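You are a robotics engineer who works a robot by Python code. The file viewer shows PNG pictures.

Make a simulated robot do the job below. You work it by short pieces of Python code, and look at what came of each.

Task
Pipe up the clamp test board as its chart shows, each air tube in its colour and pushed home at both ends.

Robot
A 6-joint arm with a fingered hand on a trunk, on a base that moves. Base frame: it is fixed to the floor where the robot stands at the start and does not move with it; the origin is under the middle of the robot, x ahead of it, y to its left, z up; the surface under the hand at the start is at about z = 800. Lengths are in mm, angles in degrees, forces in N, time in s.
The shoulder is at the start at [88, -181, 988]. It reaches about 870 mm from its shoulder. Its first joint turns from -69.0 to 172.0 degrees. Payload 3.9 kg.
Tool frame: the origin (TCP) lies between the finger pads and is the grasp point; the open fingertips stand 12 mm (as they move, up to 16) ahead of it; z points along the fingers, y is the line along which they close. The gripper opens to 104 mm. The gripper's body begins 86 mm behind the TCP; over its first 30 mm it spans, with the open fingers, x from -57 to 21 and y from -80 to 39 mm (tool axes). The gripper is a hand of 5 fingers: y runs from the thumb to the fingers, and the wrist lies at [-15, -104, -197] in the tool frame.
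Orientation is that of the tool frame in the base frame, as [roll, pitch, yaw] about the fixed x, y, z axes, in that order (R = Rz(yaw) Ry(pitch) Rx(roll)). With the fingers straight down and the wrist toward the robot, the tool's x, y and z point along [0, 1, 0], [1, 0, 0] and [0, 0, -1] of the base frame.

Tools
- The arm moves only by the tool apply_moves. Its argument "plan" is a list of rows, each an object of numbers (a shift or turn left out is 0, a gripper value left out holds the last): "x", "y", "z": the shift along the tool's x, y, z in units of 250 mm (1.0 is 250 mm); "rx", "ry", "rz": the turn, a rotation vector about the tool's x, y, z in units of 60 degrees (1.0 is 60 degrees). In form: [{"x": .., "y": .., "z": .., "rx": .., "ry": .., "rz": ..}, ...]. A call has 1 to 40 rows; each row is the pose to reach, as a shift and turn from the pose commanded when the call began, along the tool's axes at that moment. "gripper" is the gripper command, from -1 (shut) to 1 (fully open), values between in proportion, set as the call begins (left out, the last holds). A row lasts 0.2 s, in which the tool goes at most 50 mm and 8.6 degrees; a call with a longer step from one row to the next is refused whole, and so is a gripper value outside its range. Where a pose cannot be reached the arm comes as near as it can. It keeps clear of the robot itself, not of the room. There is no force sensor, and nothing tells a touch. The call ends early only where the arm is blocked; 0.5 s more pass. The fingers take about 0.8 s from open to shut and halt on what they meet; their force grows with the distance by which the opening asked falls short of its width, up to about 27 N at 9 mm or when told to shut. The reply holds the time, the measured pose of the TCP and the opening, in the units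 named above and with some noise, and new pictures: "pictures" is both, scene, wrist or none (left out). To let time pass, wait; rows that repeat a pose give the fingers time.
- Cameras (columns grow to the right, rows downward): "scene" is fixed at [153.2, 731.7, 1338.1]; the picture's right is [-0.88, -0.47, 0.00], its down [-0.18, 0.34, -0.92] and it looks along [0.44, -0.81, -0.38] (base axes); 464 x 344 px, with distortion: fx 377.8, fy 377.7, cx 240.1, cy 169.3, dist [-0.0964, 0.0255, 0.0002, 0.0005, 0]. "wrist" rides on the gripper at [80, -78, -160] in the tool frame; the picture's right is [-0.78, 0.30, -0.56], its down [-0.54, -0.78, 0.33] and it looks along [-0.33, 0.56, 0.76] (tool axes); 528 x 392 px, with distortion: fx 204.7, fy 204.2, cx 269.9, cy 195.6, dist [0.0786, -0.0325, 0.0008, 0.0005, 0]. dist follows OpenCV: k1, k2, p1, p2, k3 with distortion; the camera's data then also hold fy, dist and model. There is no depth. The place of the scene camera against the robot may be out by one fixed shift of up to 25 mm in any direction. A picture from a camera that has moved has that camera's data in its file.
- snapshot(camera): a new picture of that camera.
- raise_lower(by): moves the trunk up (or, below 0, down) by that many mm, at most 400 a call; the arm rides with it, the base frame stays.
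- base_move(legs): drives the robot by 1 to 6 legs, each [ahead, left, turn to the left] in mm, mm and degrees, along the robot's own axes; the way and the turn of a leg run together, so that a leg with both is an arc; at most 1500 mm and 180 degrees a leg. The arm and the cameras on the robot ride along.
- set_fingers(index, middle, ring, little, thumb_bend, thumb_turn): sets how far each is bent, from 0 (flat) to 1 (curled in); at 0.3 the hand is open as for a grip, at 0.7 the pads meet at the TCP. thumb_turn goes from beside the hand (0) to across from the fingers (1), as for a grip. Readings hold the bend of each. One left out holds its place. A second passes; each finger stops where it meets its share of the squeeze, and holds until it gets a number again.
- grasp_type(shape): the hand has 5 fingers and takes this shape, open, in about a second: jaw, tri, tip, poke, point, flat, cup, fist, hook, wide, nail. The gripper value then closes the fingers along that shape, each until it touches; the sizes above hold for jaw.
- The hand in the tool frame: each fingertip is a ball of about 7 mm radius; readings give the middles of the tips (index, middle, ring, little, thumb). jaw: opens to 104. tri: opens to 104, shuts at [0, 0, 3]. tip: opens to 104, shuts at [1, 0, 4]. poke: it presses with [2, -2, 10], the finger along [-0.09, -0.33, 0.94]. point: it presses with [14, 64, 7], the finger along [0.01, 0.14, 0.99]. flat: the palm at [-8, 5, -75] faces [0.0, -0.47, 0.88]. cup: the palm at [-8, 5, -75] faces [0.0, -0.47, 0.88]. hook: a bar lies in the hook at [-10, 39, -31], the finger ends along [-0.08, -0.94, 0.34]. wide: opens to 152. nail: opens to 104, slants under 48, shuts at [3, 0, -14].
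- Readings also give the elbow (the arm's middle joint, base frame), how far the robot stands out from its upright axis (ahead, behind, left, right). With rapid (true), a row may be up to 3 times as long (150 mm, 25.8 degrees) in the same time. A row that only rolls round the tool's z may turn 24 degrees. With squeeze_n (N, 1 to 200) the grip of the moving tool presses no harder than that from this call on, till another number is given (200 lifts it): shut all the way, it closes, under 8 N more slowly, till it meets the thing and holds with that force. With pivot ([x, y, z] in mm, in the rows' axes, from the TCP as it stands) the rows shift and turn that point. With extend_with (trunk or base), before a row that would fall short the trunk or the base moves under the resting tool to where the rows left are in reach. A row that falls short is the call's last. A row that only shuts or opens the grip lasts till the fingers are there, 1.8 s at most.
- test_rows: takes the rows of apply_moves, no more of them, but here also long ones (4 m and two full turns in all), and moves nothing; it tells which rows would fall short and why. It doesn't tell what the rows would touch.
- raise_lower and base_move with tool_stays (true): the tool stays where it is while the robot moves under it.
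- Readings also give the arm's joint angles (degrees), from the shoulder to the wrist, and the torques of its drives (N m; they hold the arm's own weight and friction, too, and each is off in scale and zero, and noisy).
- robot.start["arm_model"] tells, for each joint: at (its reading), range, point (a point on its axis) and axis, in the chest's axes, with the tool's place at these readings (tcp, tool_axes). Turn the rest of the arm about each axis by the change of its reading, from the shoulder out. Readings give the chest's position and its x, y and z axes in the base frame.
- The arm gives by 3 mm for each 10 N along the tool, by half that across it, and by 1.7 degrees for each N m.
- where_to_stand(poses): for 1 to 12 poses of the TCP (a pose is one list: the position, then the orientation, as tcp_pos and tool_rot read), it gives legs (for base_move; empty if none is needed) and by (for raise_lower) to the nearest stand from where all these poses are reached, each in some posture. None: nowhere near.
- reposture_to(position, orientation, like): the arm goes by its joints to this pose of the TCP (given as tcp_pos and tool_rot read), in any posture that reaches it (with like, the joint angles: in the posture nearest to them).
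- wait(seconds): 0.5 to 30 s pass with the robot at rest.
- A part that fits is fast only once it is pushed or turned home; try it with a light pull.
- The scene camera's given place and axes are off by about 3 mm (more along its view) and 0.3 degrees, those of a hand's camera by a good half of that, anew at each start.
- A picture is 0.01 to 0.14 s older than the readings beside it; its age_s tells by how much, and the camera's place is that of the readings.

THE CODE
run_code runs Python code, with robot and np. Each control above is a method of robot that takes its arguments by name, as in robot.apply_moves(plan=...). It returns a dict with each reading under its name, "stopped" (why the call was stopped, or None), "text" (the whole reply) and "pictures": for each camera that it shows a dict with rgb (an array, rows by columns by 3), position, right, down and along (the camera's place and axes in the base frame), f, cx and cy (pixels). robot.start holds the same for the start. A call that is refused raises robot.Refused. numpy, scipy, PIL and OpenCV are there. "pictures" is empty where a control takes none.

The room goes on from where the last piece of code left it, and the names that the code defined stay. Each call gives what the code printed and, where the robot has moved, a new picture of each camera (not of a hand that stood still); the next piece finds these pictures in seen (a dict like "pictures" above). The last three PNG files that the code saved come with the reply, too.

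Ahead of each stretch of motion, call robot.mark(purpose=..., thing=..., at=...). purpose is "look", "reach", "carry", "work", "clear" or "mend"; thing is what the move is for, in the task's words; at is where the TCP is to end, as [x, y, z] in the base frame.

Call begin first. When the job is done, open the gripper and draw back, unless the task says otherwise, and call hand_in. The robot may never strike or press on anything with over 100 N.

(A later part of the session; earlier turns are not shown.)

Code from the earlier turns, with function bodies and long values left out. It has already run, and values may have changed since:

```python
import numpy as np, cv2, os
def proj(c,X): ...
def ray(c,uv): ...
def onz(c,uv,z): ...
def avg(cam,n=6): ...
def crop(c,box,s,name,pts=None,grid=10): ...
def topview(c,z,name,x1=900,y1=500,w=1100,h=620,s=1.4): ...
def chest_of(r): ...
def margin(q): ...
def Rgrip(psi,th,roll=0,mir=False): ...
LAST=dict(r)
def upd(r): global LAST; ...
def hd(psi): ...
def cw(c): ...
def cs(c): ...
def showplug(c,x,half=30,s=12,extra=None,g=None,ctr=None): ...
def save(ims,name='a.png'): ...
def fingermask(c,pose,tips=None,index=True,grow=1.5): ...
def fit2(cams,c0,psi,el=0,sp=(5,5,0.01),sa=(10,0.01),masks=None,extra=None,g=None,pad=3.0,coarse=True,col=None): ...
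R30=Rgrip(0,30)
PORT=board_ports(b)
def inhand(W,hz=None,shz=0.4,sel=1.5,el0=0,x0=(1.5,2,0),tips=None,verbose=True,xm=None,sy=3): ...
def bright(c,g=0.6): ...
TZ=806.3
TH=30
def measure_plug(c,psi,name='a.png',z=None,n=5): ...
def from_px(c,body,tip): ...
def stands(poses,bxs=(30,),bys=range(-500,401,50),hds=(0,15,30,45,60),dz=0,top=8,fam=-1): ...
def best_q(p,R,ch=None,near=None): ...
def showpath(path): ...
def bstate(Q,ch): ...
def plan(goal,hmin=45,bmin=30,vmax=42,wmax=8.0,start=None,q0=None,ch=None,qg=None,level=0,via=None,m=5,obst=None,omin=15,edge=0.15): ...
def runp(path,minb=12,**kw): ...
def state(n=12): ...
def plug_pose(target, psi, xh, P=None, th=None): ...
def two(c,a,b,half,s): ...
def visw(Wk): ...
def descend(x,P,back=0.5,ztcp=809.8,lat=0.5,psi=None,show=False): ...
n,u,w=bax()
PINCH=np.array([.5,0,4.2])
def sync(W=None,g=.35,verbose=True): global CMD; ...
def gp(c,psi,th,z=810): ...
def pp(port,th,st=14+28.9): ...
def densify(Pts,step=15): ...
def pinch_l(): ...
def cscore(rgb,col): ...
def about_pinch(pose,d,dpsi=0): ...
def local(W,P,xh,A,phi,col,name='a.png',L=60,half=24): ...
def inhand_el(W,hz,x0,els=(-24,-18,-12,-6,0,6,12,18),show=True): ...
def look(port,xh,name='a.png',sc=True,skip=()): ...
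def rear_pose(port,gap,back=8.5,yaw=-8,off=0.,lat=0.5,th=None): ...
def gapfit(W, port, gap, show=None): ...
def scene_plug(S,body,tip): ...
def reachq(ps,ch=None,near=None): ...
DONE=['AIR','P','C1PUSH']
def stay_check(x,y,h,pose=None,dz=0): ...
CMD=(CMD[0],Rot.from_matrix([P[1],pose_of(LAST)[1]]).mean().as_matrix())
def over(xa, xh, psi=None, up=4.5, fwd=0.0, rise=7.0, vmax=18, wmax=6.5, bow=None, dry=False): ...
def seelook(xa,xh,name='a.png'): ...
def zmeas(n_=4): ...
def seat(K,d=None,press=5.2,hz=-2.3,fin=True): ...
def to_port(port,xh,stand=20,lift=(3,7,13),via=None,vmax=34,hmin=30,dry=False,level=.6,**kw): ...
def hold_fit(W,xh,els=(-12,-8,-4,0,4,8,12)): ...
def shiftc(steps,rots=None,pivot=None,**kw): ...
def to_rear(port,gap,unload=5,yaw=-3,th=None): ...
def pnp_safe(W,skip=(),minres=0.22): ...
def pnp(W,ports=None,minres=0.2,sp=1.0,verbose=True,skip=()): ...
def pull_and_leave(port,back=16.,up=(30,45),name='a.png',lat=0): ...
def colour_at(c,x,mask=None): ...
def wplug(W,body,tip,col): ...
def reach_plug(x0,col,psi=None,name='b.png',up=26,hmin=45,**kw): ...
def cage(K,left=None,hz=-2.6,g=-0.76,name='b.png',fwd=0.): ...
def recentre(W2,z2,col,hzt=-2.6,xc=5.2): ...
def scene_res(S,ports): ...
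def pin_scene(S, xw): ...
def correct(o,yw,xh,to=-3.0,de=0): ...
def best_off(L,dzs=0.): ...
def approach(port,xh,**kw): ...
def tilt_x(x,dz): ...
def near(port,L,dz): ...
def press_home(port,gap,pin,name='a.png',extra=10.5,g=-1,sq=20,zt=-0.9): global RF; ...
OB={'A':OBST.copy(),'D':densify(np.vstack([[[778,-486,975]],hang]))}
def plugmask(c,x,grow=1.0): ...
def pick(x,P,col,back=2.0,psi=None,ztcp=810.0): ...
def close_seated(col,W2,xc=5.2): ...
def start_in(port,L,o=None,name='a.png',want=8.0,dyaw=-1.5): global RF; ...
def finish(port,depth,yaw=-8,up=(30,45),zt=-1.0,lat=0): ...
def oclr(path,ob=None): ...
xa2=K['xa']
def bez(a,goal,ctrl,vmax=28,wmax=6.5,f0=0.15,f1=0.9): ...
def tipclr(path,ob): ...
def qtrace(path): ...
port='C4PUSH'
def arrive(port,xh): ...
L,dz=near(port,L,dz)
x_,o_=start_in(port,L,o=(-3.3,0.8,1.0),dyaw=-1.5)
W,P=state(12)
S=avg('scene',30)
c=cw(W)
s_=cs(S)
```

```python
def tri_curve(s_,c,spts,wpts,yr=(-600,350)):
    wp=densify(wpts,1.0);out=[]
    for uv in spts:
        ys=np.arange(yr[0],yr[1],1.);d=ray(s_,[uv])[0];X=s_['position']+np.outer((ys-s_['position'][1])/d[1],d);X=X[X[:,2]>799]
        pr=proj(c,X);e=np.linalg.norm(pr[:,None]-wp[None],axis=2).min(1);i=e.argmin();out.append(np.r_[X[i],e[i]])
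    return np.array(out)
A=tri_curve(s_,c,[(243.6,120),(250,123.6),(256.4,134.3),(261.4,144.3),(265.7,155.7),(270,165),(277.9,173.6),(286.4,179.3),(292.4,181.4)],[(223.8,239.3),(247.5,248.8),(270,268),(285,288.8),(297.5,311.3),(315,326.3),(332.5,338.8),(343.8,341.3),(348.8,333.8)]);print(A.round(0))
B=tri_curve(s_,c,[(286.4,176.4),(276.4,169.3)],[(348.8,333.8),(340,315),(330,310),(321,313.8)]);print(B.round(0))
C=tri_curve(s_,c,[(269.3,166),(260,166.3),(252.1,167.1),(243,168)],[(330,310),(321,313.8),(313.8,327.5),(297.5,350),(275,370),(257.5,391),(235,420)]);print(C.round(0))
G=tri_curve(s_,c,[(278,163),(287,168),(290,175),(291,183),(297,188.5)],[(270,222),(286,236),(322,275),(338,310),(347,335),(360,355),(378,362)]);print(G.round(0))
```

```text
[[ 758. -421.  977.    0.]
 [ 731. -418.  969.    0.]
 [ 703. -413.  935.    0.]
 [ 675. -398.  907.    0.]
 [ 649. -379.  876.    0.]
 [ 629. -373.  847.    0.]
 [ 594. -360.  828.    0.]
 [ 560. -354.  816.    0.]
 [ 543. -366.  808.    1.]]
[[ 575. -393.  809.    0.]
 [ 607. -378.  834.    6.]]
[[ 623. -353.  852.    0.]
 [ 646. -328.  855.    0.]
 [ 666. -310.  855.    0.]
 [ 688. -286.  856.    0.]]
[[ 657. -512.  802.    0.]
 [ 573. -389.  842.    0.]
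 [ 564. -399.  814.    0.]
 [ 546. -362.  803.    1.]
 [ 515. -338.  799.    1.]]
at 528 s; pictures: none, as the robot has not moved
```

```python
OB['F']=densify(np.vstack([[PORT['C4PUSH']],A[:,:3],[[575,-393,809],[600,-385,830]],C[:,:3],[[730,-268,853],PORT['3B']]]),8);OB['F']=OB['F'][OB['F'][:,2]>812]
OBST=np.vstack(list(OB.values()))
xG1=scene_plug(s_,(267,156.5),(263,154));xG2s=scene_plug(s_,(282.5,157.7),(277.5,156.2))
xG1=wplug(W,(262,218),(252,210),'o');xE2=wplug(W,(322,369),(303,368),'o')
def pclr(ps,keys=None):
    q=best_q(*ps,near=LAST['joint angles'])
    if q is None:return None
    P_,R_,b_,h_,sv_,C_,rad_=bstate(q[None],chest_of(LAST));o={}
    for k,ob in OB.items():
        d=(np.linalg.norm(C_[0][:,None]-ob[None],axis=2)-rad_[:,None]);
        if d.min()<40:o[k]=(round(d.min()),int(d.min(1).argmin()))
    return q.round(0).tolist(),'mg %.0f sv %.0f'%(margin(q),sv_[0]),o
x1=np.array([696,-524,806.3,-42,0])
for h_ in (-45,-40,-30,-20,-10):print(h_,pclr(gp(x1,h_,28,812)))
for h_ in (-42,-55,-65):
    R=Rgrip(h_,28,mir=True);print('mir',h_,pclr((x1[:3]+[0,0,6],R)))
for h_ in (-25,-15,-9):print('G2',h_,pclr(gp(xa2,h_,28,823)))
print('4B',pclr(pp('4B',28,28.9)),pclr(pp('4B',28,48.9)),pclr(rear_pose('4B',0)))
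print('4A',pclr(pp('4A',28,28.9)),pclr(pp('4A',28,48.9)),pclr(rear_pose('4A',0)))
```

```text
plug [ 717.5 -542.7  -41.6] sd [1.8 2.  3.2] e 9.5
plug [ 659.8 -561.2  -21.5] sd [1.4 1.5 4.3] e 4.4
plug [ 716.5 -545.2  -27.5] sd [0.4 0.3 1.2] e 6.2 colour None !!! NOT FOUND
plug [ 588.9 -315.3    5.7] sd [0.1 0.1 0.3] e 6.8 colour o 
-45 None
-40 None
-30 ([36.0, 34.0, 0.0, 24.0, -19.0, -69.0, 143.0], 'mg 22 sv 25', {'D': (-14, 12), 'F': (8, 12)})
-20 ([24.0, 37.0, 0.0, 41.0, -13.0, -69.0, 136.0], 'mg 36 sv 49', {'D': (-13, 11), 'F': (12, 19)})
-10 ([16.0, 40.0, 0.0, 50.0, -8.0, -65.0, 130.0], 'mg 42 sv 63', {'D': (-10, 11), 'F': (21, 19)})
mir -42 ([4.0, 59.0, 0.0, 54.0, 88.0, -34.0, -77.0], 'mg 52 sv 34', {'D': (6, 4)})
mir -55 ([-1.0, 56.0, 0.0, 61.0, 60.0, -28.0, -41.0], 'mg 59 sv 36', {'D': (14, 4)})
mir -65 ([-0.0, 53.0, 0.0, 62.0, 40.0, -29.0, -18.0], 'mg 60 sv 43', {'D': (12, 12)})
G2 -25 ([13.0, 42.0, 0.0, 53.0, -4.0, -77.0, 140.0], 'mg 32 sv 59', {'D': (21, 12), 'F': (30, 19)})
G2 -15 ([5.0, 46.0, 0.0, 61.0, 1.0, -72.0, 136.0], 'mg 36 sv 66', {'D': (28, 10)})
G2 -9 ([-0.0, 48.0, 0.0, 64.0, 3.0, -67.0, 134.0], 'mg 38 sv 68', {'D': (31, 10)})
4B ([31.0, 25.0, 0.0, 51.0, -23.0, -74.0, 123.0], 'mg 41 sv 71', {'F': (24, 8)}) ([26.0, 26.0, 0.0, 59.0, -21.0, -78.0, 123.0], 'mg 37 sv 81', {'F': (18, 7)}) ([35.0, 24.0, 0.0, 45.0, -26.0, -78.0, 130.0], 'mg 37 sv 63', {'F': (32, 7)})
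4A ([34.0, 21.0, 0.0, 50.0, -27.0, -76.0, 125.0], 'mg 39 sv 71', {'F': (17, 9)}) ([29.0, 21.0, 0.0, 58.0, -26.0, -80.0, 124.0], 'mg 35 sv 82', {'F': (17, 9)}) ([38.0, 20.0, 0.0, 44.0, -30.0, -80.0, 132.0], 'mg 35 sv 61', {'F': (17, 9)})
at 528 s; pictures: none, as the robot has not moved
```

```python
x1=np.array([716,-543,806.3,-41,0]);x2=np.array([657,-560,806.3,-12,0])
yy,xx=np.mgrid[:392,:528];m=fingermask(c,P)
a,ps=from_px(c,(260,216.5),(252.3,210.2));x,sd,e=fit2([c,s_],[716,-543,TZ],-41,masks=[m,None]);print(a,ps,x,sd,e)
save([showplug(bright(c,.8),x,20,16)],'a.png')
def oc_pose(ps,ch):
    q=best_q(*ps,ch=ch,near=LAST['joint angles'])
    if q is None:return None
    P_,R_,b_,h_,sv_,C_,rad_=bstate(q[None],ch);o={}
    for k,ob in OB.items():
        d=(np.linalg.norm(C_[0][:,None]-ob[None],axis=2)-rad_[:,None]);
        if d.min()<40:o[k]=(round(d.min()),int(d.min(1).argmin()))
    return q.round(0).tolist(),'mg %.0f sv %.0f'%(margin(q),sv_[0]),o
for h_ in (-40,-30,-20,-10):print(h_,pclr(gp(x,h_,28,812)))
cand,s=stands([gp(x,-30,28,812),gp(x2,-20,28,823),pp('4B',28,28.9),rear_pose('4B',0)],bxs=(25,50),bys=range(-300,1,30),hds=(0,15,28,40))
```

```text
[ 722.5 -546.6  806.3] -31.621206300133597 [ 716.9 -544.9  806.3  -29.1    0. ] [0.4 0.3 0.  1.1 0. ] 8.495461255698492
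-40 None
-30 None
-20 ([41.0, 37.0, 0.0, 13.0, -22.0, -55.0, 136.0], 'mg 11 sv 10', {'D': (-33, 12), 'F': (-9, 19)})
-10 ([26.0, 39.0, 0.0, 34.0, -11.0, -57.0, 127.0], 'mg 32 sv 41', {'D': (-18, 12), 'F': (1, 19)})
(50, -210, 28) [23. 22. 32. 28.] q7 [147. 141. 128. 136.]
(50, -180, 28) [21. 25. 32. 28.] q7 [146. 142. 127. 134.]
(50, -240, 28) [24. 21. 29. 28.] q7 [148. 141. 131. 138.]
(50, -270, 28) [23. 19. 27. 23.] q7 [149. 140. 133. 141.]
(50, -150, 28) [18. 27. 33. 29.] q7 [145. 142. 126. 132.]
(25, -240, 40) [20. 17. 27. 24.] q7 [152. 155. 133. 139.]
(25, -270, 40) [19. 16. 28. 24.] q7 [153. 153. 134. 141.]
(25, -210, 40) [21. 15. 28. 24.] q7 [151. 157. 132. 138.]
at 528 s; pictures: a.png
```

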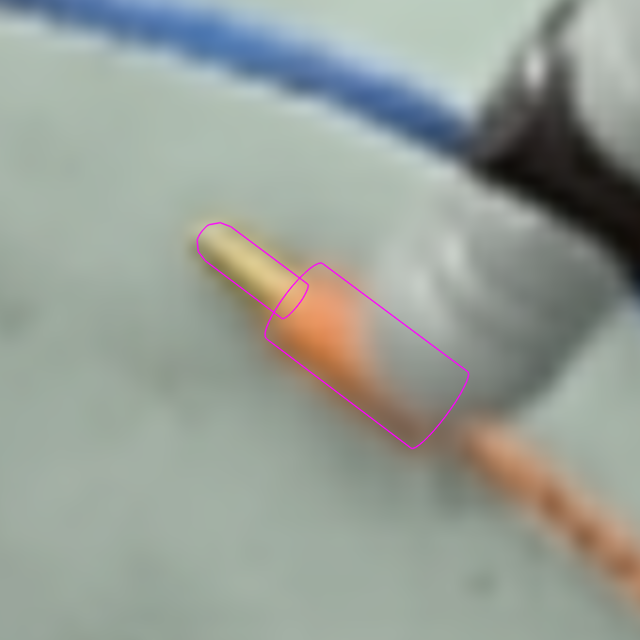

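```python
xG1=x.copy()
def allclr(ps):
    q=best_q(*ps,near=LAST['joint angles'])
    if q is None:return None
    P_,R_,b_,h_,sv_,C_,rad_=bstate(q[None],chest_of(LAST));d=np.linalg.norm(C_[0][:,None]-OBST[None],axis=2)-rad_[:,None];dm=d.min(1)
    return q.round(0).tolist(),'mg %.0f sv %.0f board %.0f table %.0f'%(margin(q),sv_[0],b_[0],h_[0]),{int(i):(round(dm[i]),OBST[d[i].argmin()].round(0).tolist()) for i in np.where(dm<20)[0]}
for th in (28,36):
  for h_ in (-10,-5,0,5):print(th,h_,allclr(gp(xG1,h_,th,812)))
for h_ in (-29,-40,-50):
    R=Rgrip(h_,28,mir=True);print('mir',h_,allclr((xG1[:3]+[0,0,6],R)))
```

```text
28 -10 ([26.0, 39.0, 0.0, 34.0, -11.0, -57.0, 127.0], 'mg 32 sv 41 board 39 table 1', {11: (12, [667.0, -467.0, 914.0]), 12: (-18, [667.0, -467.0, 914.0]), 13: (7, [725.0, -481.0, 969.0]), 19: (1, [665.0, -391.0, 895.0])})
28 -5 ([22.0, 41.0, 0.0, 39.0, -8.0, -55.0, 123.0], 'mg 37 sv 49 board 45 table 1', {11: (14, [667.0, -467.0, 914.0]), 12: (-10, [667.0, -467.0, 914.0]), 13: (8, [725.0, -481.0, 969.0]), 19: (8, [660.0, -387.0, 889.0])})
28 0 ([18.0, 42.0, 0.0, 43.0, -5.0, -52.0, 120.0], 'mg 41 sv 55 board 52 table 1', {11: (16, [667.0, -467.0, 914.0]), 12: (-3, [667.0, -467.0, 914.0]), 13: (10, [718.0, -479.0, 966.0]), 19: (17, [660.0, -387.0, 889.0])})
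28 5 ([15.0, 43.0, 0.0, 46.0, -2.0, -49.0, 116.0], 'mg 44 sv 59 board 57 table 1', {11: (20, [667.0, -467.0, 914.0]), 12: (5, [667.0, -467.0, 914.0]), 13: (11, [711.0, -478.0, 963.0])})
36 -10 ([18.0, 39.0, 0.0, 41.0, -14.0, -54.0, 138.0], 'mg 34 sv 54 board 52 table 1', {11: (7, [664.0, -466.0, 906.0]), 12: (-11, [662.0, -465.0, 899.0]), 13: (12, [704.0, -477.0, 960.0]), 19: (8, [647.0, -378.0, 872.0])})
36 -5 ([15.0, 41.0, 0.0, 45.0, -12.0, -51.0, 135.0], 'mg 37 sv 60 board 54 table 1', {11: (12, [664.0, -466.0, 906.0]), 12: (-3, [662.0, -465.0, 899.0]), 13: (13, [704.0, -477.0, 960.0]), 19: (18, [647.0, -378.0, 872.0])})
36 0 ([11.0, 42.0, 0.0, 47.0, -9.0, -47.0, 132.0], 'mg 40 sv 65 board 56 table 1', {11: (17, [664.0, -466.0, 906.0]), 12: (6, [662.0, -465.0, 899.0]), 13: (16, [704.0, -477.0, 960.0])})
36 5 ([8.0, 44.0, 0.0, 49.0, -6.0, -43.0, 129.0], 'mg 43 sv 68 board 57 table 1', {12: (14, [662.0, -465.0, 899.0]), 13: (19, [704.0, -477.0, 960.0])})
mir -29 None
mir -40 None
mir -50 ([16.0, 55.0, 0.0, 42.0, 78.0, -35.0, -75.0], 'mg 40 sv 26 board 29 table 1', {})
at 528 s; pictures: none, as the robot has not moved
```

```python
print(LAST['joint angles'],CMD[0])
g=gp(xG1,-2,TH,810+30)
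for ctrl,f0,f1 in (([(712,-470,1028),(700,-560,1020),(705,-550,900)],.1,.8),([(690,-470,1020),(660,-560,985),(690,-555,880)],.1,.8),([(650,-420,1010),(600,-420,900),(590,-540,860),(660,-550,845)],.1,.8)):
    path=bez(CMD,g,ctrl,vmax=40,wmax=8,f0=f0,f1=f1);qtrace(path);print(oclr(path).round(0))
path=plan(g,hmin=45,bmin=25,omin=15);qtrace(path);print(oclr(path).round(0))
```

```text
[26.3, 41.6, 0.0, 82.2, -7.6, -103.6, 117.7] [ 716.1 -419.8 1022.6]
[ 714. -441. 1024.] [-10.  28.   0.] [  24.   45.    0.   81.   -3. -102.  118.] [ 0. 13. 62.  4.]
[ 710. -480. 1017.] [-9. 28. -0.] [ 18.  52.   0.  82.   5. -97. 121.] [ 0. 18. 52.  8.]
[ 707. -513.  996.] [-7. 28.  0.] [ 11.  58.   0.  80.  12. -90. 124.] [ 0. 25. 45.  7.]
[ 706. -535.  963.] [-5. 28. -0.] [  7.  58.   0.  76.  13. -81. 125.] [ 0. 34. 47.  8.]
[ 707. -545.  925.] [-3. 28.  0.] [  7.  55.   0.  71.  10. -74. 123.] [ 0. 41. 55.  7.]
[ 709. -547.  886.] [-2. 28.  0.] [  9.  50.   0.  63.   5. -68. 122.] [ 0. 47. 62.  8.]
[ 712. -546.  856.] [-2. 28.  0.] [ 13.  46.   0.  55.   1. -63. 121.] [ 0. 51. 63.  8.]
[ 714. -545.  840.] [-2. 28.  0.] [ 16.  44.   0.  50.  -2. -60. 121.] [ 0. 48. 61.  5.]
[46. 43. 23. 19. 17.  9. 12.  2.]
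[ 707. -439. 1020.] [-10.  28.   0.] [  22.   46.    0.   84.   -2. -102.  120.] [ 0. 13. 61.  5.]
[ 693. -474. 1008.] [-9. 28.  0.] [ 12.  55.   0.  87.   8. -98. 126.] [ 0. 17. 46. 11.]
[ 684. -505.  986.] [-7. 28. -0.] [  1.  63.   0.  88.  18. -90. 133.] [ 0. 25. 34. 11.]
[ 682. -530.  955.] [-5. 28.  0.] [ -5.  64.   0.  85.  19. -81. 135.] [ 0. 34. 35.  9.]
[ 686. -544.  919.] [-3. 28.  0.] [ -3.  59.   0.  77.  14. -75. 130.] [ 0. 40. 48.  7.]
[ 696. -549.  882.] [-2. 28.  0.] [  4.  52.   0.  67.   7. -68. 125.] [ 0. 47. 62. 10.]
[ 707. -548.  854.] [-2. 28.  0.] [ 11.  47.   0.  57.   1. -63. 122.] [ 0. 50. 64. 10.]
[ 714. -545.  840.] [-2. 28.  0.] [ 16.  44.   0.  50.  -2. -60. 121.] [ 0. 48. 61.  6.]
[45. 40. 22. 23. 26. 13. 16.  2.]
[ 697. -420. 1016.] [-10.  28.   0.] [  21.   44.    0.   87.   -4. -105.  121.] [ 0. 10. 62.  5.]
[ 667. -424.  993.] [-9. 28.  0.] [  11.   48.    0.   95.    2. -105.  128.] [ 0. 10. 52. 11.]
[ 645. -434.  965.] [-8. 28. -0.] [  -0.   53.    0.  100.    8. -102.  136.] [ 0. 13. 43. 11.]
[ 629. -451.  935.] [-6. 28.  0.] [-10.  58.   0. 101.  13. -95. 144.] [ 0. 20. 36. 10.]
[ 622. -474.  906.] [-5. 28.  0.] [-18.  61.   0.  99.  14. -86. 148.] [ 0. 24. 35.  8.]
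[ 624. -501.  881.] [-3. 28. -0.] [-19.  60.   0.  93.  13. -78. 146.] [ 0. 26. 42.  8.]
[ 641. -527.  860.] [-2. 28.  0.] [-13.  56.   0.  83.  10. -72. 139.] [ 0. 33. 57. 10.]
[ 672. -543.  847.] [-2. 28.  0.] [ -1.  50.   0.  69.   5. -66. 130.] [ 0. 42. 68. 14.]
[ 700. -546.  842.] [-2. 28.  0.] [ 10.  46.   0.  57.   1. -62. 123.] [ 0. 49. 66. 12.]
[ 714. -545.  840.] [-2. 28.  0.] [ 16.  44.   0.  50.  -2. -60. 121.] [ 0. 48. 61.  7.]
[48. 49. 38. 34. 30. 27. 23. 14. 14.  2.]
[ 733. -432. 1027.] [-8. 31.  0.] [ 27.  43.   0.  79.  -7. -98. 117.] [ 0. 17. 67.  6.]
[ 745. -464. 1011.] [-7. 32. -1.] [ 26.  45.   0.  73.  -5. -90. 118.] [ 0. 25. 66.  8.]
[ 745. -486.  979.] [-6. 31. -1.] [ 23.  46.   0.  69.  -4. -84. 119.] [ 0. 31. 65.  6.]
[ 741. -494.  940.] [-5. 30. -0.] [ 20.  46.   0.  66.  -2. -78. 120.] [ 0. 37. 66.  5.]
[ 740. -496.  902.] [-2. 32.  2.] [ 17.  45.   0.  63.  -1. -70. 122.] [ 0. 45. 70.  8.]
[ 733. -524.  876.] [-1. 31.  1.] [ 16.  45.   0.  57.  -1. -63. 122.] [ 0. 50. 67.  7.]
[ 722. -539.  853.] [-2. 29.  0.] [ 16.  45.   0.  53.  -2. -61. 121.] [ 0. 51. 63.  4.]
[ 714. -545.  840.] [-2. 28.  0.] [ 16.  44.   0.  50.  -2. -60. 121.] [ 0. 48. 61.  2.]
[44. 24. 11. 18. 16.  2.  2.  2.]
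at 528 s; pictures: none, as the robot has not moved
```

```python
THING='orange air tube for 4B and CLAMP 2 PULL'
g=gp(xG1,-1,TH,810+28)
path=bez(CMD,g,[(712,-470,1030),(692,-572,1025),(698,-562,900)],vmax=38,wmax=8,f0=.1,f1=.7);print(oclr(path).round(0))
robot.mark(purpose='reach',thing=THING,at=gp(xG1,-1,TH,810)[0].round(0).tolist())
r=runp(path,gripper=-0.52)
x,W,P=measure_plug(xG1[:2],xG1[3],'a.png');sync(W);print(colour_at(cw(W),x))
crop(bright(cw(W),.8),(130,120,430,392),3.5,'b.png',None,20);
```

```text
[46. 46. 33. 31. 27. 21. 16. 13.  2.]
rows 9 ikerr 0.0 margin 13 sv 38 dq 9 board 51 table 42 q end [ 15.  44.   0.  51.  -2. -59. 120.]
t 530.3 tcp [713.8, -543.9, 840.0] rot [-179.8, -28.0, -1.5] open 26.1 stopped None
  q [13.9, 44.9, 0.0, 52.9, -0.8, -60.3, 120.9] base [24.7, -58.5, 28.0] trunk [-384.0, 73.0]
  bend [0.6, 0.93, 0.95, 0.96, 0.59, 1.0] tips [[-0.7, 19.9, 3.5], [-9.6, -4.3, -47.8], [-25.0, -7.1, -56.6], [-36.4, -8.6, -62.4], [-0.1, -20.4, 3.2]]
plug [ 713.5 -552.2  806.3  -11.5    0. ] e 28.5 hand [ 713.4 -545.   840.4]
measured - commanded [-0.9  0.4  1.7]
None
at 530 s; pictures: scene, wrist, a.png, b.png
```

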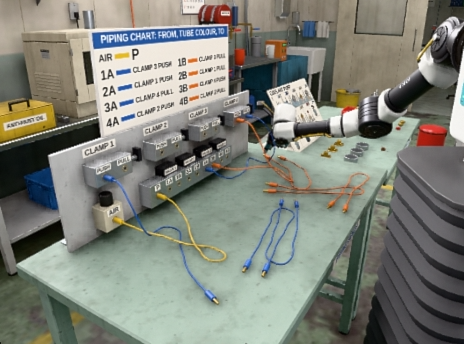

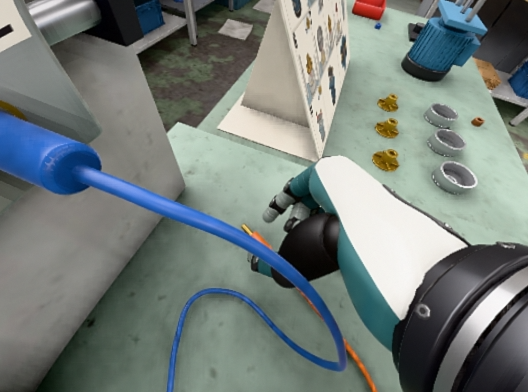

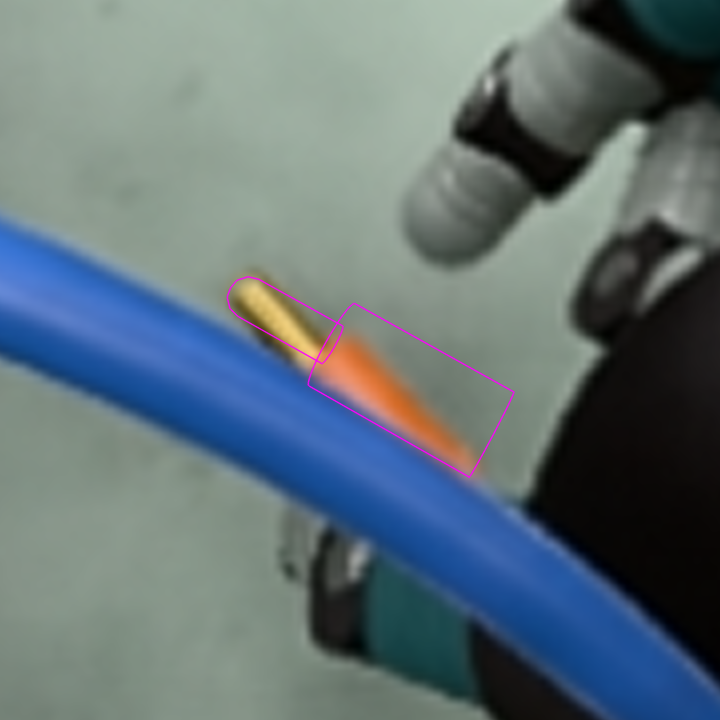

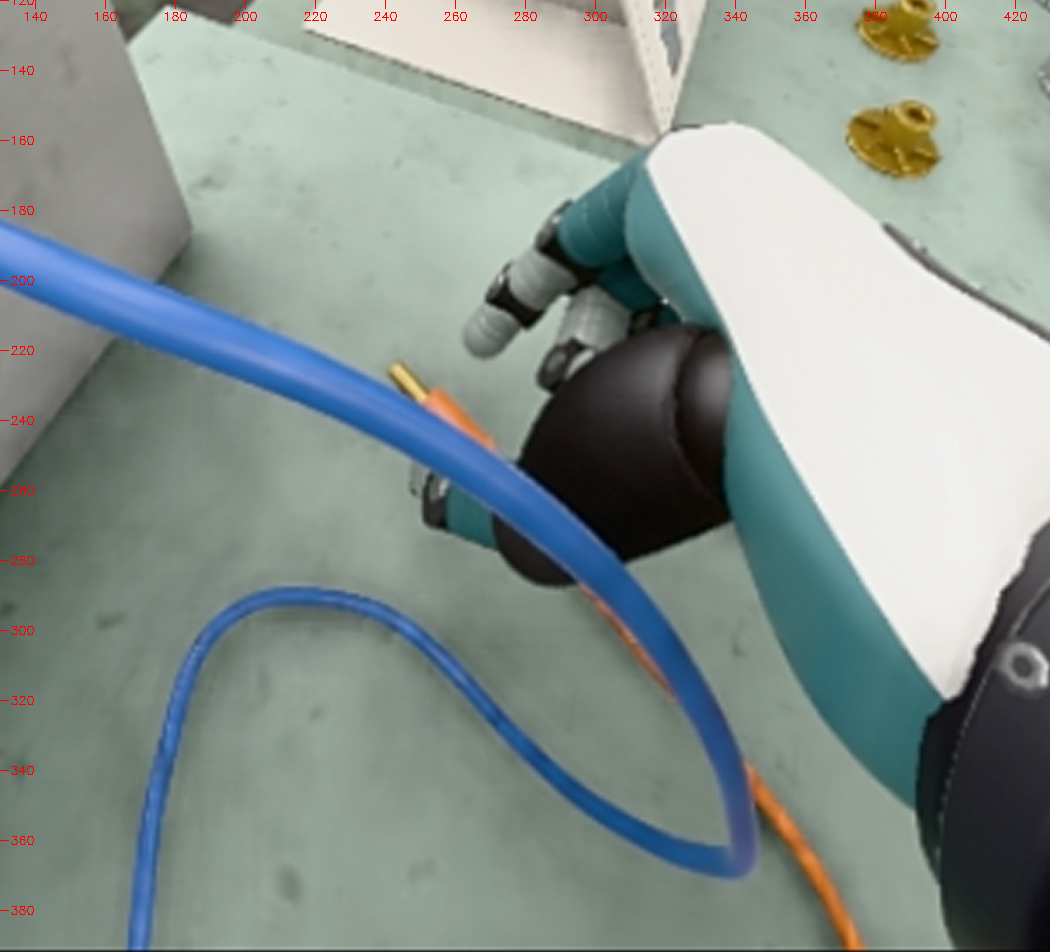

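```python
from scipy.ndimage import binary_dilation
def bluemask(c,grow=2):
    f=c['rgb'].astype(float);return binary_dilation((f[...,2]-f[...,0]>45)&(f[...,2]-f[...,1]>20),iterations=grow)
W,P=state(12);c=cw(W);m=fingermask(c,P)|bluemask(c)
x,sd,e=fit2([c],[xG1[0],xG1[1],TZ],xG1[3],masks=[m]);print(x,sd,e,colour_at(c,x,m))
save([showplug(bright(c,.8),x,30,12)],'a.png')
print(onz(c,[(297,288),(345,340),(374,390)],802.2))
```

```text
[ 715.3 -544.9  806.3  -29.4   -0. ] [0.2 0.1 0.  0.4 0. ] 5.645240483641676 b
[[ 666.3 -515.5  802.2]
 [ 616.4 -488.1  802.2]
 [ 590.8 -462.1  802.2]]
at 530 s; pictures: a.png
```

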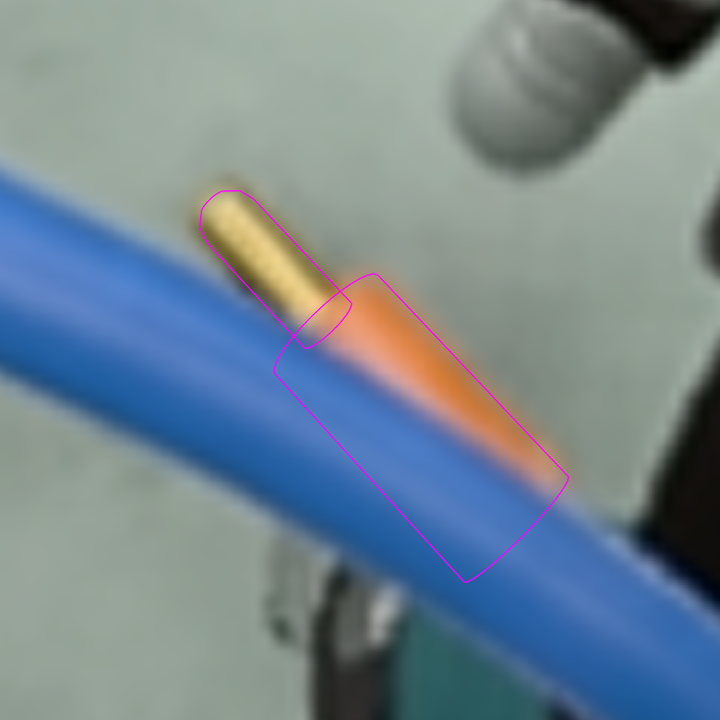

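```python
xG1=x
r=descend(x,P,back=2.0,ztcp=810.0,psi=-5,lat=0.8)
r=upd(robot.apply_moves(plan=[dict(x=0)]*6,gripper=-1,squeeze_n=8))
W,P=state(8);xh,ct,m=inhand(W,hz=-5.6,x0=(5,2.5,-12),xm=bluemask(W));print('visw',visw(W),'z',r['tcp_pos'][2],P[0][2],r['fingertips'][0],r['fingertips'][4])
save([showplug(bright(ct,.8),xh,36,10)],'c.png')
```

```text
in hand [  3.9   2.5  -5.6 -13.2   0. ] tip [32.1 -4.1 -5.6] e 8.6
visw [263.  229.1 237.    7.9] z 811.8 811.8633964043609 [1.4, 8.8, 4.1] [1.4, -13.0, 3.1]
at 533 s; pictures: scene, wrist, c.png
```

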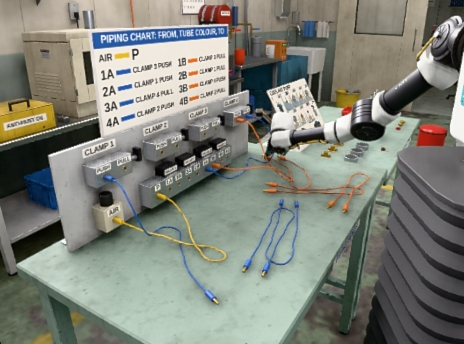

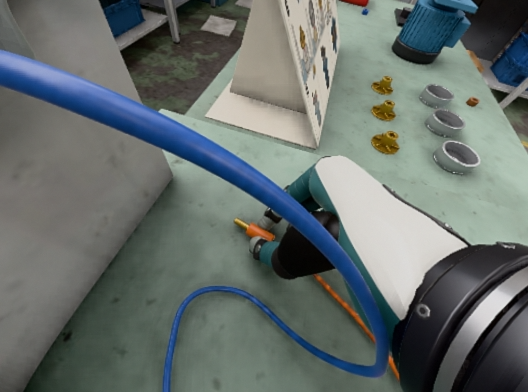

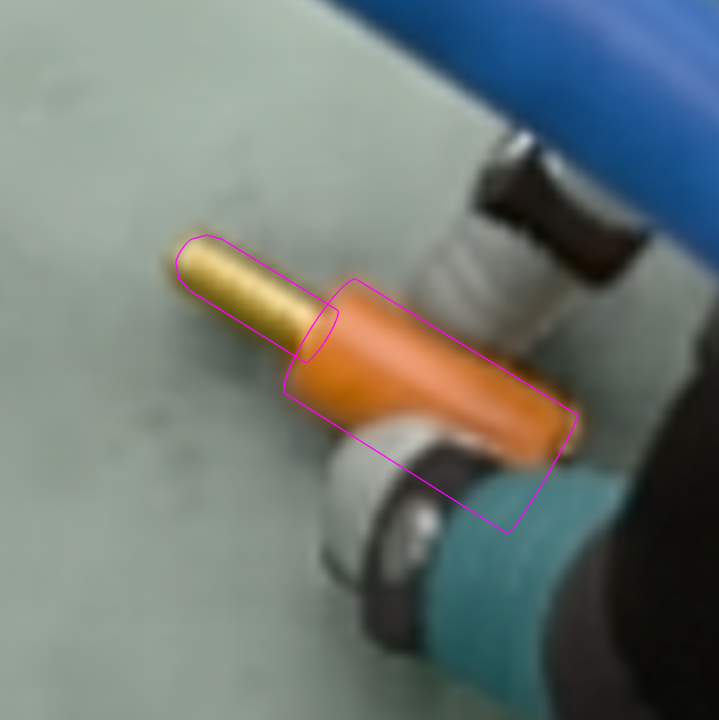

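```python
xG2=np.array([657,-561,TZ,-11,0]);xq=xh.copy();xq[3]=-11
path=over(xG2,xq,psi=-25,rise=3,dry=True);print(oclr(path).round(0))
robot.mark(purpose='carry',thing=THING,at=path[-1][0].round(0).tolist())
r=runp(path,minb=8)
W,P=state(10);xh,ct,m=inhand(W,hz=-5.6,x0=(xh[0],xh[1],-10),xm=bluemask(W));print('visw',visw(W),r['fingertips'][0],r['fingertips'][4])
K=seelook(xG2,xh)
```

```text
rows 9 ikerr 0.0 margin 36 sv 50 dq 6 board 48 table 16 q end [  3.  47.   0.  62.   2. -71. 136.]
[-9. -8. -7. -6.  1. 15. 24. 29. 32.]
rows 9 ikerr 0.0 margin 36 sv 50 dq 6 board 48 table 16 q end [  3.  47.   0.  62.   2. -71. 136.]
t 536.4 tcp [653.8, -562.6, 829.1] rot [-179.9, -28.0, -14.0] open 0.2 stopped None
  q [1.8, 47.6, 0.0, 64.3, 2.7, -72.0, 136.8] base [24.7, -58.5, 28.0] trunk [-384.0, 73.0]
  bend [0.68, 0.97, 0.99, 1.0, 0.7, 1.0] tips [[1.4, 4.3, 4.2], [-8.2, -3.9, -54.6], [-25.6, -5.8, -60.8], [-36.6, -6.2, -67.4], [0.2, -7.9, 4.2]]
in hand [ 0.5  9.9 -5.6 -3.8 -0.5] tip [29.3  8.  -5.9] e 8.9
visw [263.  239.2 245.9   6.7] [1.4, 4.3, 4.2] [0.2, -7.9, 4.2]
visw 5.8 anvil [ 658.  -560.3  -11. ] sd [1.7 1.2] held [ 656.4 -554.3  822.7] -17.6 | ahead -2.6 left 5.6 z 829.1 828.2877037631897 829.1565067354119
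at 537 s; pictures: scene, wrist, a.png
```

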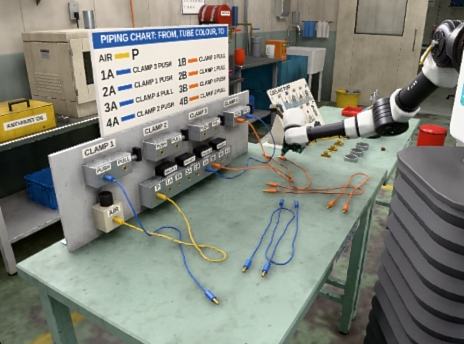

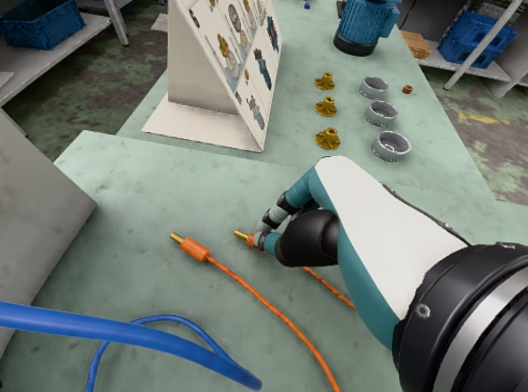

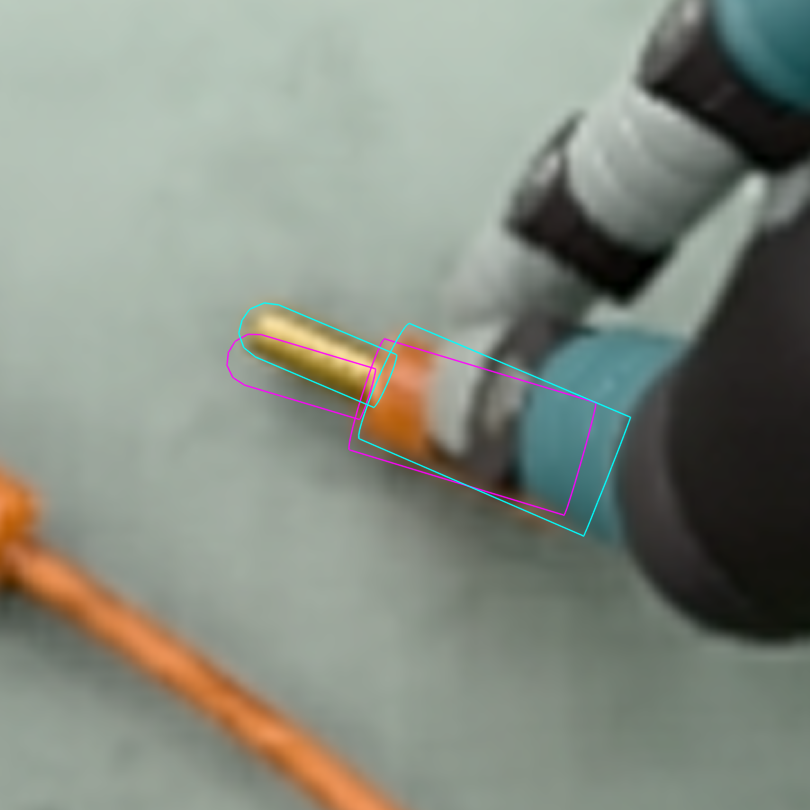

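```python
W,P=state(12);c=cw(W)
xG1=wplug(W,(195,249),(172,235.5),'o')
m=fingermask(c,P);xG2,sd,e=fit2([c],[657,-563,TZ],-17,masks=[m]);print(xG2,sd,e)
save([showplug(bright(c,.8),xG1,30,10),showplug(bright(c,.8),xG2,30,10)],'a.png')
for h_ in (-25,-20,-15,-10):print(h_,allclr(gp(xG1,h_,28,812)))
```

```text
plug [ 716.9 -547.6  -25.8] sd [0.1 0.  0.2] e 8.0 colour o 
[ 657.  -560.4  806.3  -18.4   -0. ] [0.1 0.2 0.  0.7 0. ] 5.079059857447591
-25 None
-20 ([45.0, 37.0, 0.0, 7.0, -25.0, -51.0, 137.0], 'mg 5 sv 0 board 25 table 1', {11: (15, [669.0, -467.0, 921.0]), 12: (-31, [669.0, -467.0, 921.0]), 13: (2, [740.0, -484.0, 973.0]), 14: (14, [700.0, -412.0, 932.0]), 19: (-9, [670.0, -394.0, 900.0])})
-15 ([33.0, 38.0, 0.0, 25.0, -16.0, -56.0, 131.0], 'mg 23 sv 27 board 32 table 1', {11: (14, [669.0, -467.0, 921.0]), 12: (-24, [667.0, -467.0, 914.0]), 13: (3, [733.0, -482.0, 971.0]), 19: (-6, [665.0, -391.0, 895.0])})
-10 ([27.0, 39.0, 0.0, 33.0, -12.0, -56.0, 127.0], 'mg 31 sv 39 board 38 table 1', {11: (15, [667.0, -467.0, 914.0]), 12: (-16, [667.0, -467.0, 914.0]), 13: (5, [733.0, -482.0, 971.0]), 19: (0, [665.0, -391.0, 895.0])})
at 537 s; pictures: a.png
```

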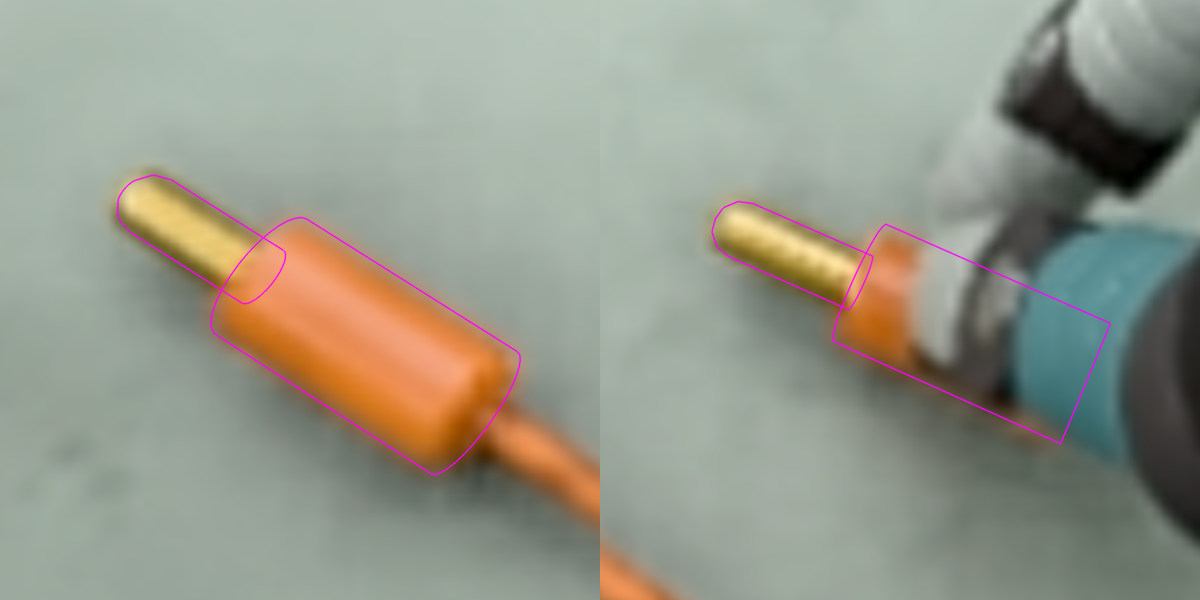

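```python
sync(W)
def grasp_pose(x,P,psi=None,back=2.0,lat=0.8,ztcp=810.0):
    psi=x[3] if psi is None else psi;pf=(R30@PINCH)[0];pg=np.array([x[0],x[1],0])-pf*hd(psi)-back*hd(x[3])-lat*hd(psi+90);pg[2]=ztcp;pg[:2]+=0.6*(CMD[0]-P[0])[:2]
    return pg,Rgrip(psi,TH)
g=grasp_pose(xG1,P,psi=-11.5,ztcp=809.7)
path=bez(CMD,(g[0]+[0,0,8],g[1]),[CMD[0]+[15,0,4],g[0]+[-4,0,26]],vmax=22,f0=0,f1=.8)+[(g[0]+[0,0,2.5],g[1]),g]
print(oclr(path).round(0))
robot.mark(purpose='mend',thing=THING,at=g[0].round(0).tolist())
r=runp(path,gripper=-0.52)
W,P=state(8);c=cw(W);m=fingermask(c,P)|bluemask(c);x,sd,e=fit2([c],[xG1[0],xG1[1],TZ],xG1[3],masks=[m]);print(x,sd,e)
tp=[P[0]+P[1]@np.array(LAST['fingertips'][i]) for i in (0,4)];print([((t-x[:3])@hd(x[3]),(t-x[:3])@hd(x[3]+90)) for t in tp],P[0])
save([showplug(bright(c,.8),x,36,10)],'a.png')
```

```text
measured - commanded [ 1.1 -0.7 -0.5]
[ 29.  17.   1. -11. -16. -18. -18.]
rows 7 ikerr 0.0 margin 30 sv 37 dq 7 board 39 table 14 q end [ 28.  39.   0.  32. -13. -56. 128.]
t 538.8 tcp [713.6, -545.9, 812.4] rot [-180.0, -28.2, -11.6] open 25.1 stopped None
  q [25.7, 39.2, 0.0, 35.1, -11.5, -58.2, 128.3] base [24.7, -58.5, 28.0] trunk [-384.0, 73.0]
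  bend [0.6, 0.93, 0.95, 0.96, 0.6, 1.0] tips [[-0.3, 20.5, 3.9], [-8.7, -3.9, -47.3], [-25.1, -6.7, -54.7], [-35.8, -8.1, -62.2], [0.9, -19.8, 3.1]]
[ 715.8 -546.2  806.3  -25.4   -0. ] [0.1 0.1 0.  0.2 0. ] 7.473530287217159
[(np.float64(3.1104503107943704), np.float64(-20.49764651216417)), (np.float64(-6.014193257854403), np.float64(18.764175100765613))] [ 712.3 -545.7  812.6]
at 539 s; pictures: scene, wrist, a.png
```

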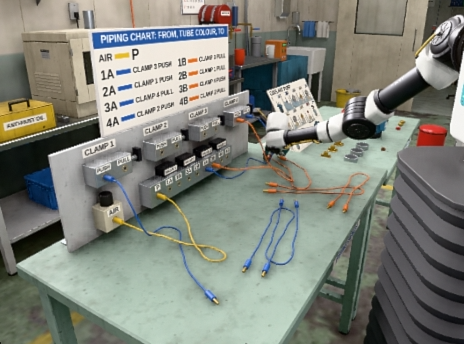

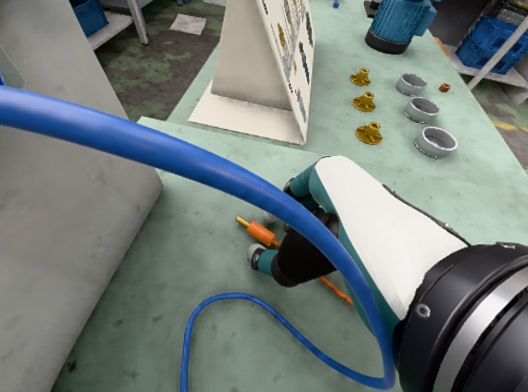

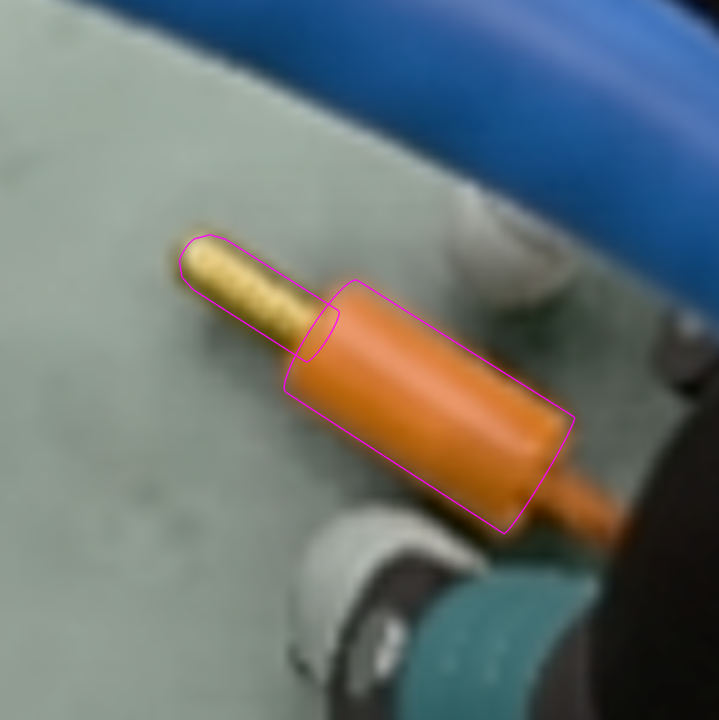

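```python
r=upd(robot.apply_moves(plan=[dict(x=0)]*6,gripper=-1,squeeze_n=8))
W,P=state(8);xh,ct,m=inhand(W,hz=-5.6,x0=(4,2.5,-8),xm=bluemask(W));print('visw',visw(W),'z',r['tcp_pos'][2],P[0][2],r['fingertips'][0],r['fingertips'][4])
save([showplug(bright(ct,.8),xh,36,10)],'c.png')
```

```text
in hand [ 3.8  3.  -5.6 -6.9 -0.1] tip [32.5 -0.4 -5.7] e 7.6
visw [261.5 229.3 236.6   7.3] z 812.3 812.5143729250735 [2.5, 8.6, 5.0] [1.4, -13.1, 2.7]
at 541 s; pictures: scene, wrist, c.png
```

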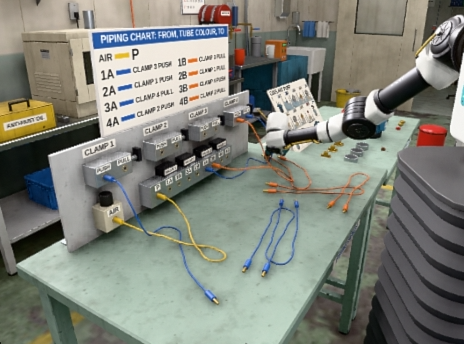

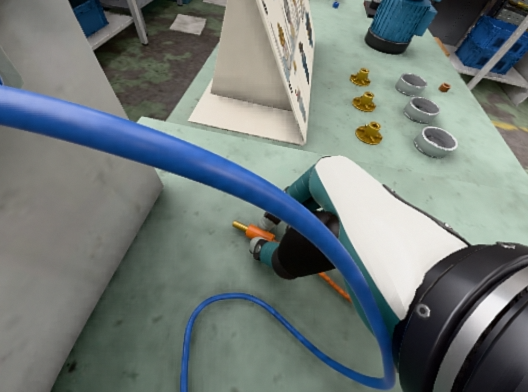

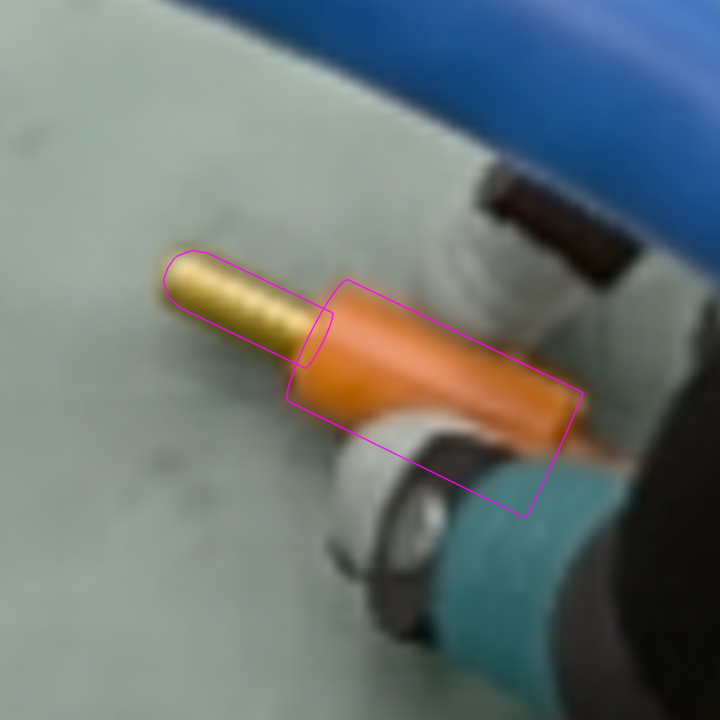

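```python
xq=xh.copy();xq[3]=-6
goal=plug_pose(np.r_[xG2[:2],819.05+4.5],-26,xq)
pre=[(CMD[0]+[0,0,2.5],CMD[1]),(CMD[0]+[-1,.4,5],CMD[1])]
path=pre+bez(pre[-1],goal,[pre[-1][0]+[-6,3,10],(688,-545,833),goal[0]+[8,4,4]],vmax=13,wmax=4,f0=.1,f1=.9);showpath(path)
robot.mark(purpose='carry',thing=THING,at=path[-1][0].round(0).tolist())
r=runp(path,minb=8)
W,P=state(10);xh,ct,m=inhand(W,hz=-5.6,x0=(xh[0],xh[1],-6),xm=bluemask(W));print('visw',visw(W),r['fingertips'][0],r['fingertips'][4])
K=seelook(xG2,xh)
```

```text
[ 712. -546.  812.] [-12.  28.   0.]
[ 711. -546.  815.] [-12.  28.   0.]
[ 707. -545.  820.] [-12.  28.   0.]
[ 697. -546.  826.] [-13.  28.  -0.]
[ 686. -548.  829.] [-15.  28.  -0.]
[ 675. -552.  831.] [-17.  28.  -0.]
[ 664. -556.  831.] [-19.  28.  -0.]
[ 656. -560.  830.] [-20.  28.  -0.]
[ 652. -562.  829.] [-20.  28.  -0.]
rows 9 ikerr 0.0 margin 30 sv 38 dq 6 board 39 table 16 q end [  8.  45.   0.  58.  -1. -75. 138.]
t 542.9 tcp [653.8, -563.5, 828.1] rot [179.8, -28.1, -19.8] open 0.1 stopped None
  q [6.8, 45.3, 0.0, 60.2, -0.1, -75.8, 138.8] base [24.7, -58.5, 28.0] trunk [-384.0, 73.0]
  bend [0.7, 0.94, 0.96, 0.96, 0.7, 1.0] tips [[1.8, 4.3, 4.0], [-8.6, -4.2, -47.6], [-25.4, -7.2, -56.5], [-36.1, -8.2, -62.7], [-0.1, -6.8, 2.6]]
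in hand [16.5  9.2 -5.6 11.6  0.6] tip [44.8 15.  -5.3] e 28.2
visw [254.  231.1 234.8   3.7] [1.8, 4.3, 4.0] [-0.1, -6.8, 2.6]
visw 3.7 anvil [ 654.6 -552.   -24.2] sd [0.2 0.2] held [ 671.2 -560.   822.6] -8.3 | ahead 18.3 left -0.5 z 828.1 828.2910775117915 829.1524633134416
at 543 s; pictures: scene, wrist, a.png
```

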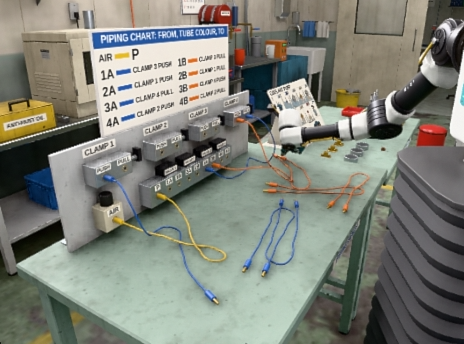

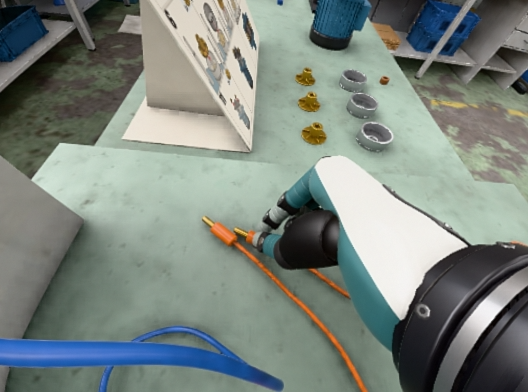

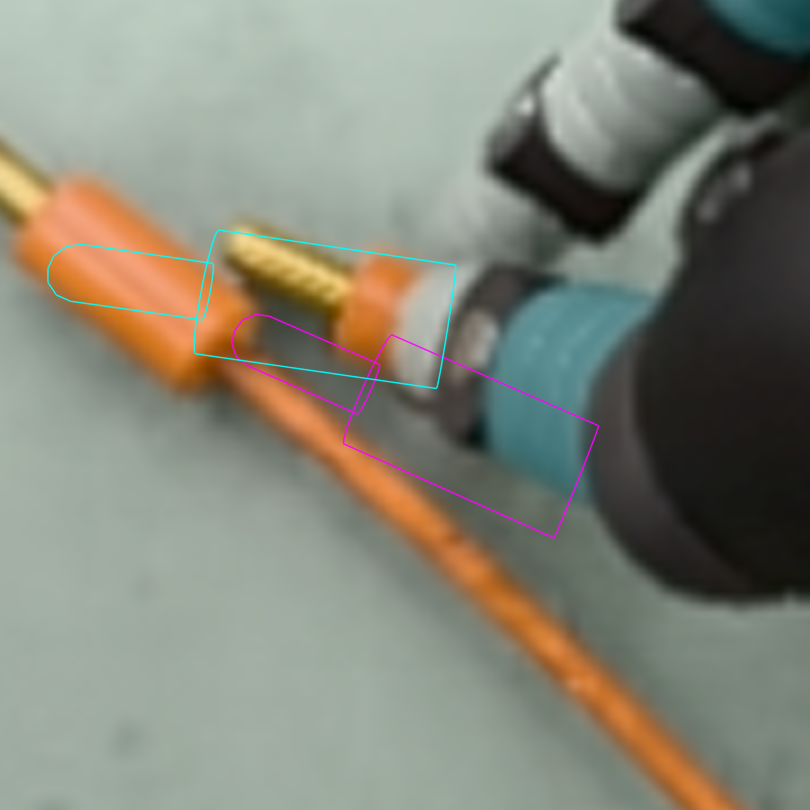

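```python
xG1=wplug(W,(223,232.5),(203.5,217),'o')
c=cw(W);m=fingermask(c,P)|plugmask(c,xG1,1.5);xG2,sd,e=fit2([c],[657,-560.4,TZ],-18.4,masks=[m],coarse=False);print(xG2,sd,e)
tb=onz(c,[(240,246),(256,260),(275,279),(300,303),(330,335)],802.2);print(tb,[((t-xG2[:3])@hd(xG2[3]),(t-xG2[:3])@hd(xG2[3]+90)) for t in tb])
for h_ in (-35,-30,-25,-20):print(h_,allclr(gp(xG1,h_,28,823)))
save([two(c,xG1,xG2,45,9)],'a.png')
```

```text
plug [ 692.2 -569.5  -38.4] sd [0.1 0.1 0.3] e 8.7 colour o 
[ 656.2 -563.   806.3  -23.9   -0. ] [0.1 0.2 0.  0.7 0. ] 7.794788647930188
[[ 675.1 -557.8  802.2]
 [ 659.  -543.8  802.2]
 [ 641.1 -526.2  802.2]
 [ 619.5 -506.1  802.2]
 [ 596.8 -482.4  802.2]] [(np.float64(15.133609289685918), np.float64(12.395000346917776)), (np.float64(-5.278966298407945), np.float64(18.665284350906052)), (np.float64(-28.768219494684917), np.float64(27.505633849094377)), (np.float64(-56.629922907023904), np.float64(37.18909058075395)), (np.float64(-86.96729423717397), np.float64(49.663161737508446))]
-35 None
-30 ([42.0, 38.0, 0.0, 13.0, -20.0, -61.0, 141.0], 'mg 11 sv 8 board 35 table 12', {12: (-12, [672.0, -468.0, 928.0]), 13: (16, [740.0, -484.0, 973.0]), 19: (-7, [674.0, -397.0, 906.0])})
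-25 ([31.0, 39.0, 0.0, 29.0, -13.0, -65.0, 136.0], 'mg 27 sv 30 board 42 table 12', {12: (-5, [669.0, -467.0, 921.0]), 13: (17, [733.0, -482.0, 971.0]), 19: (-1, [674.0, -397.0, 906.0])})
-20 ([25.0, 41.0, 0.0, 37.0, -9.0, -65.0, 133.0], 'mg 35 sv 41 board 49 table 12', {12: (3, [669.0, -467.0, 921.0]), 13: (18, [725.0, -481.0, 969.0]), 19: (8, [670.0, -394.0, 900.0])})
at 543 s; pictures: a.png
```

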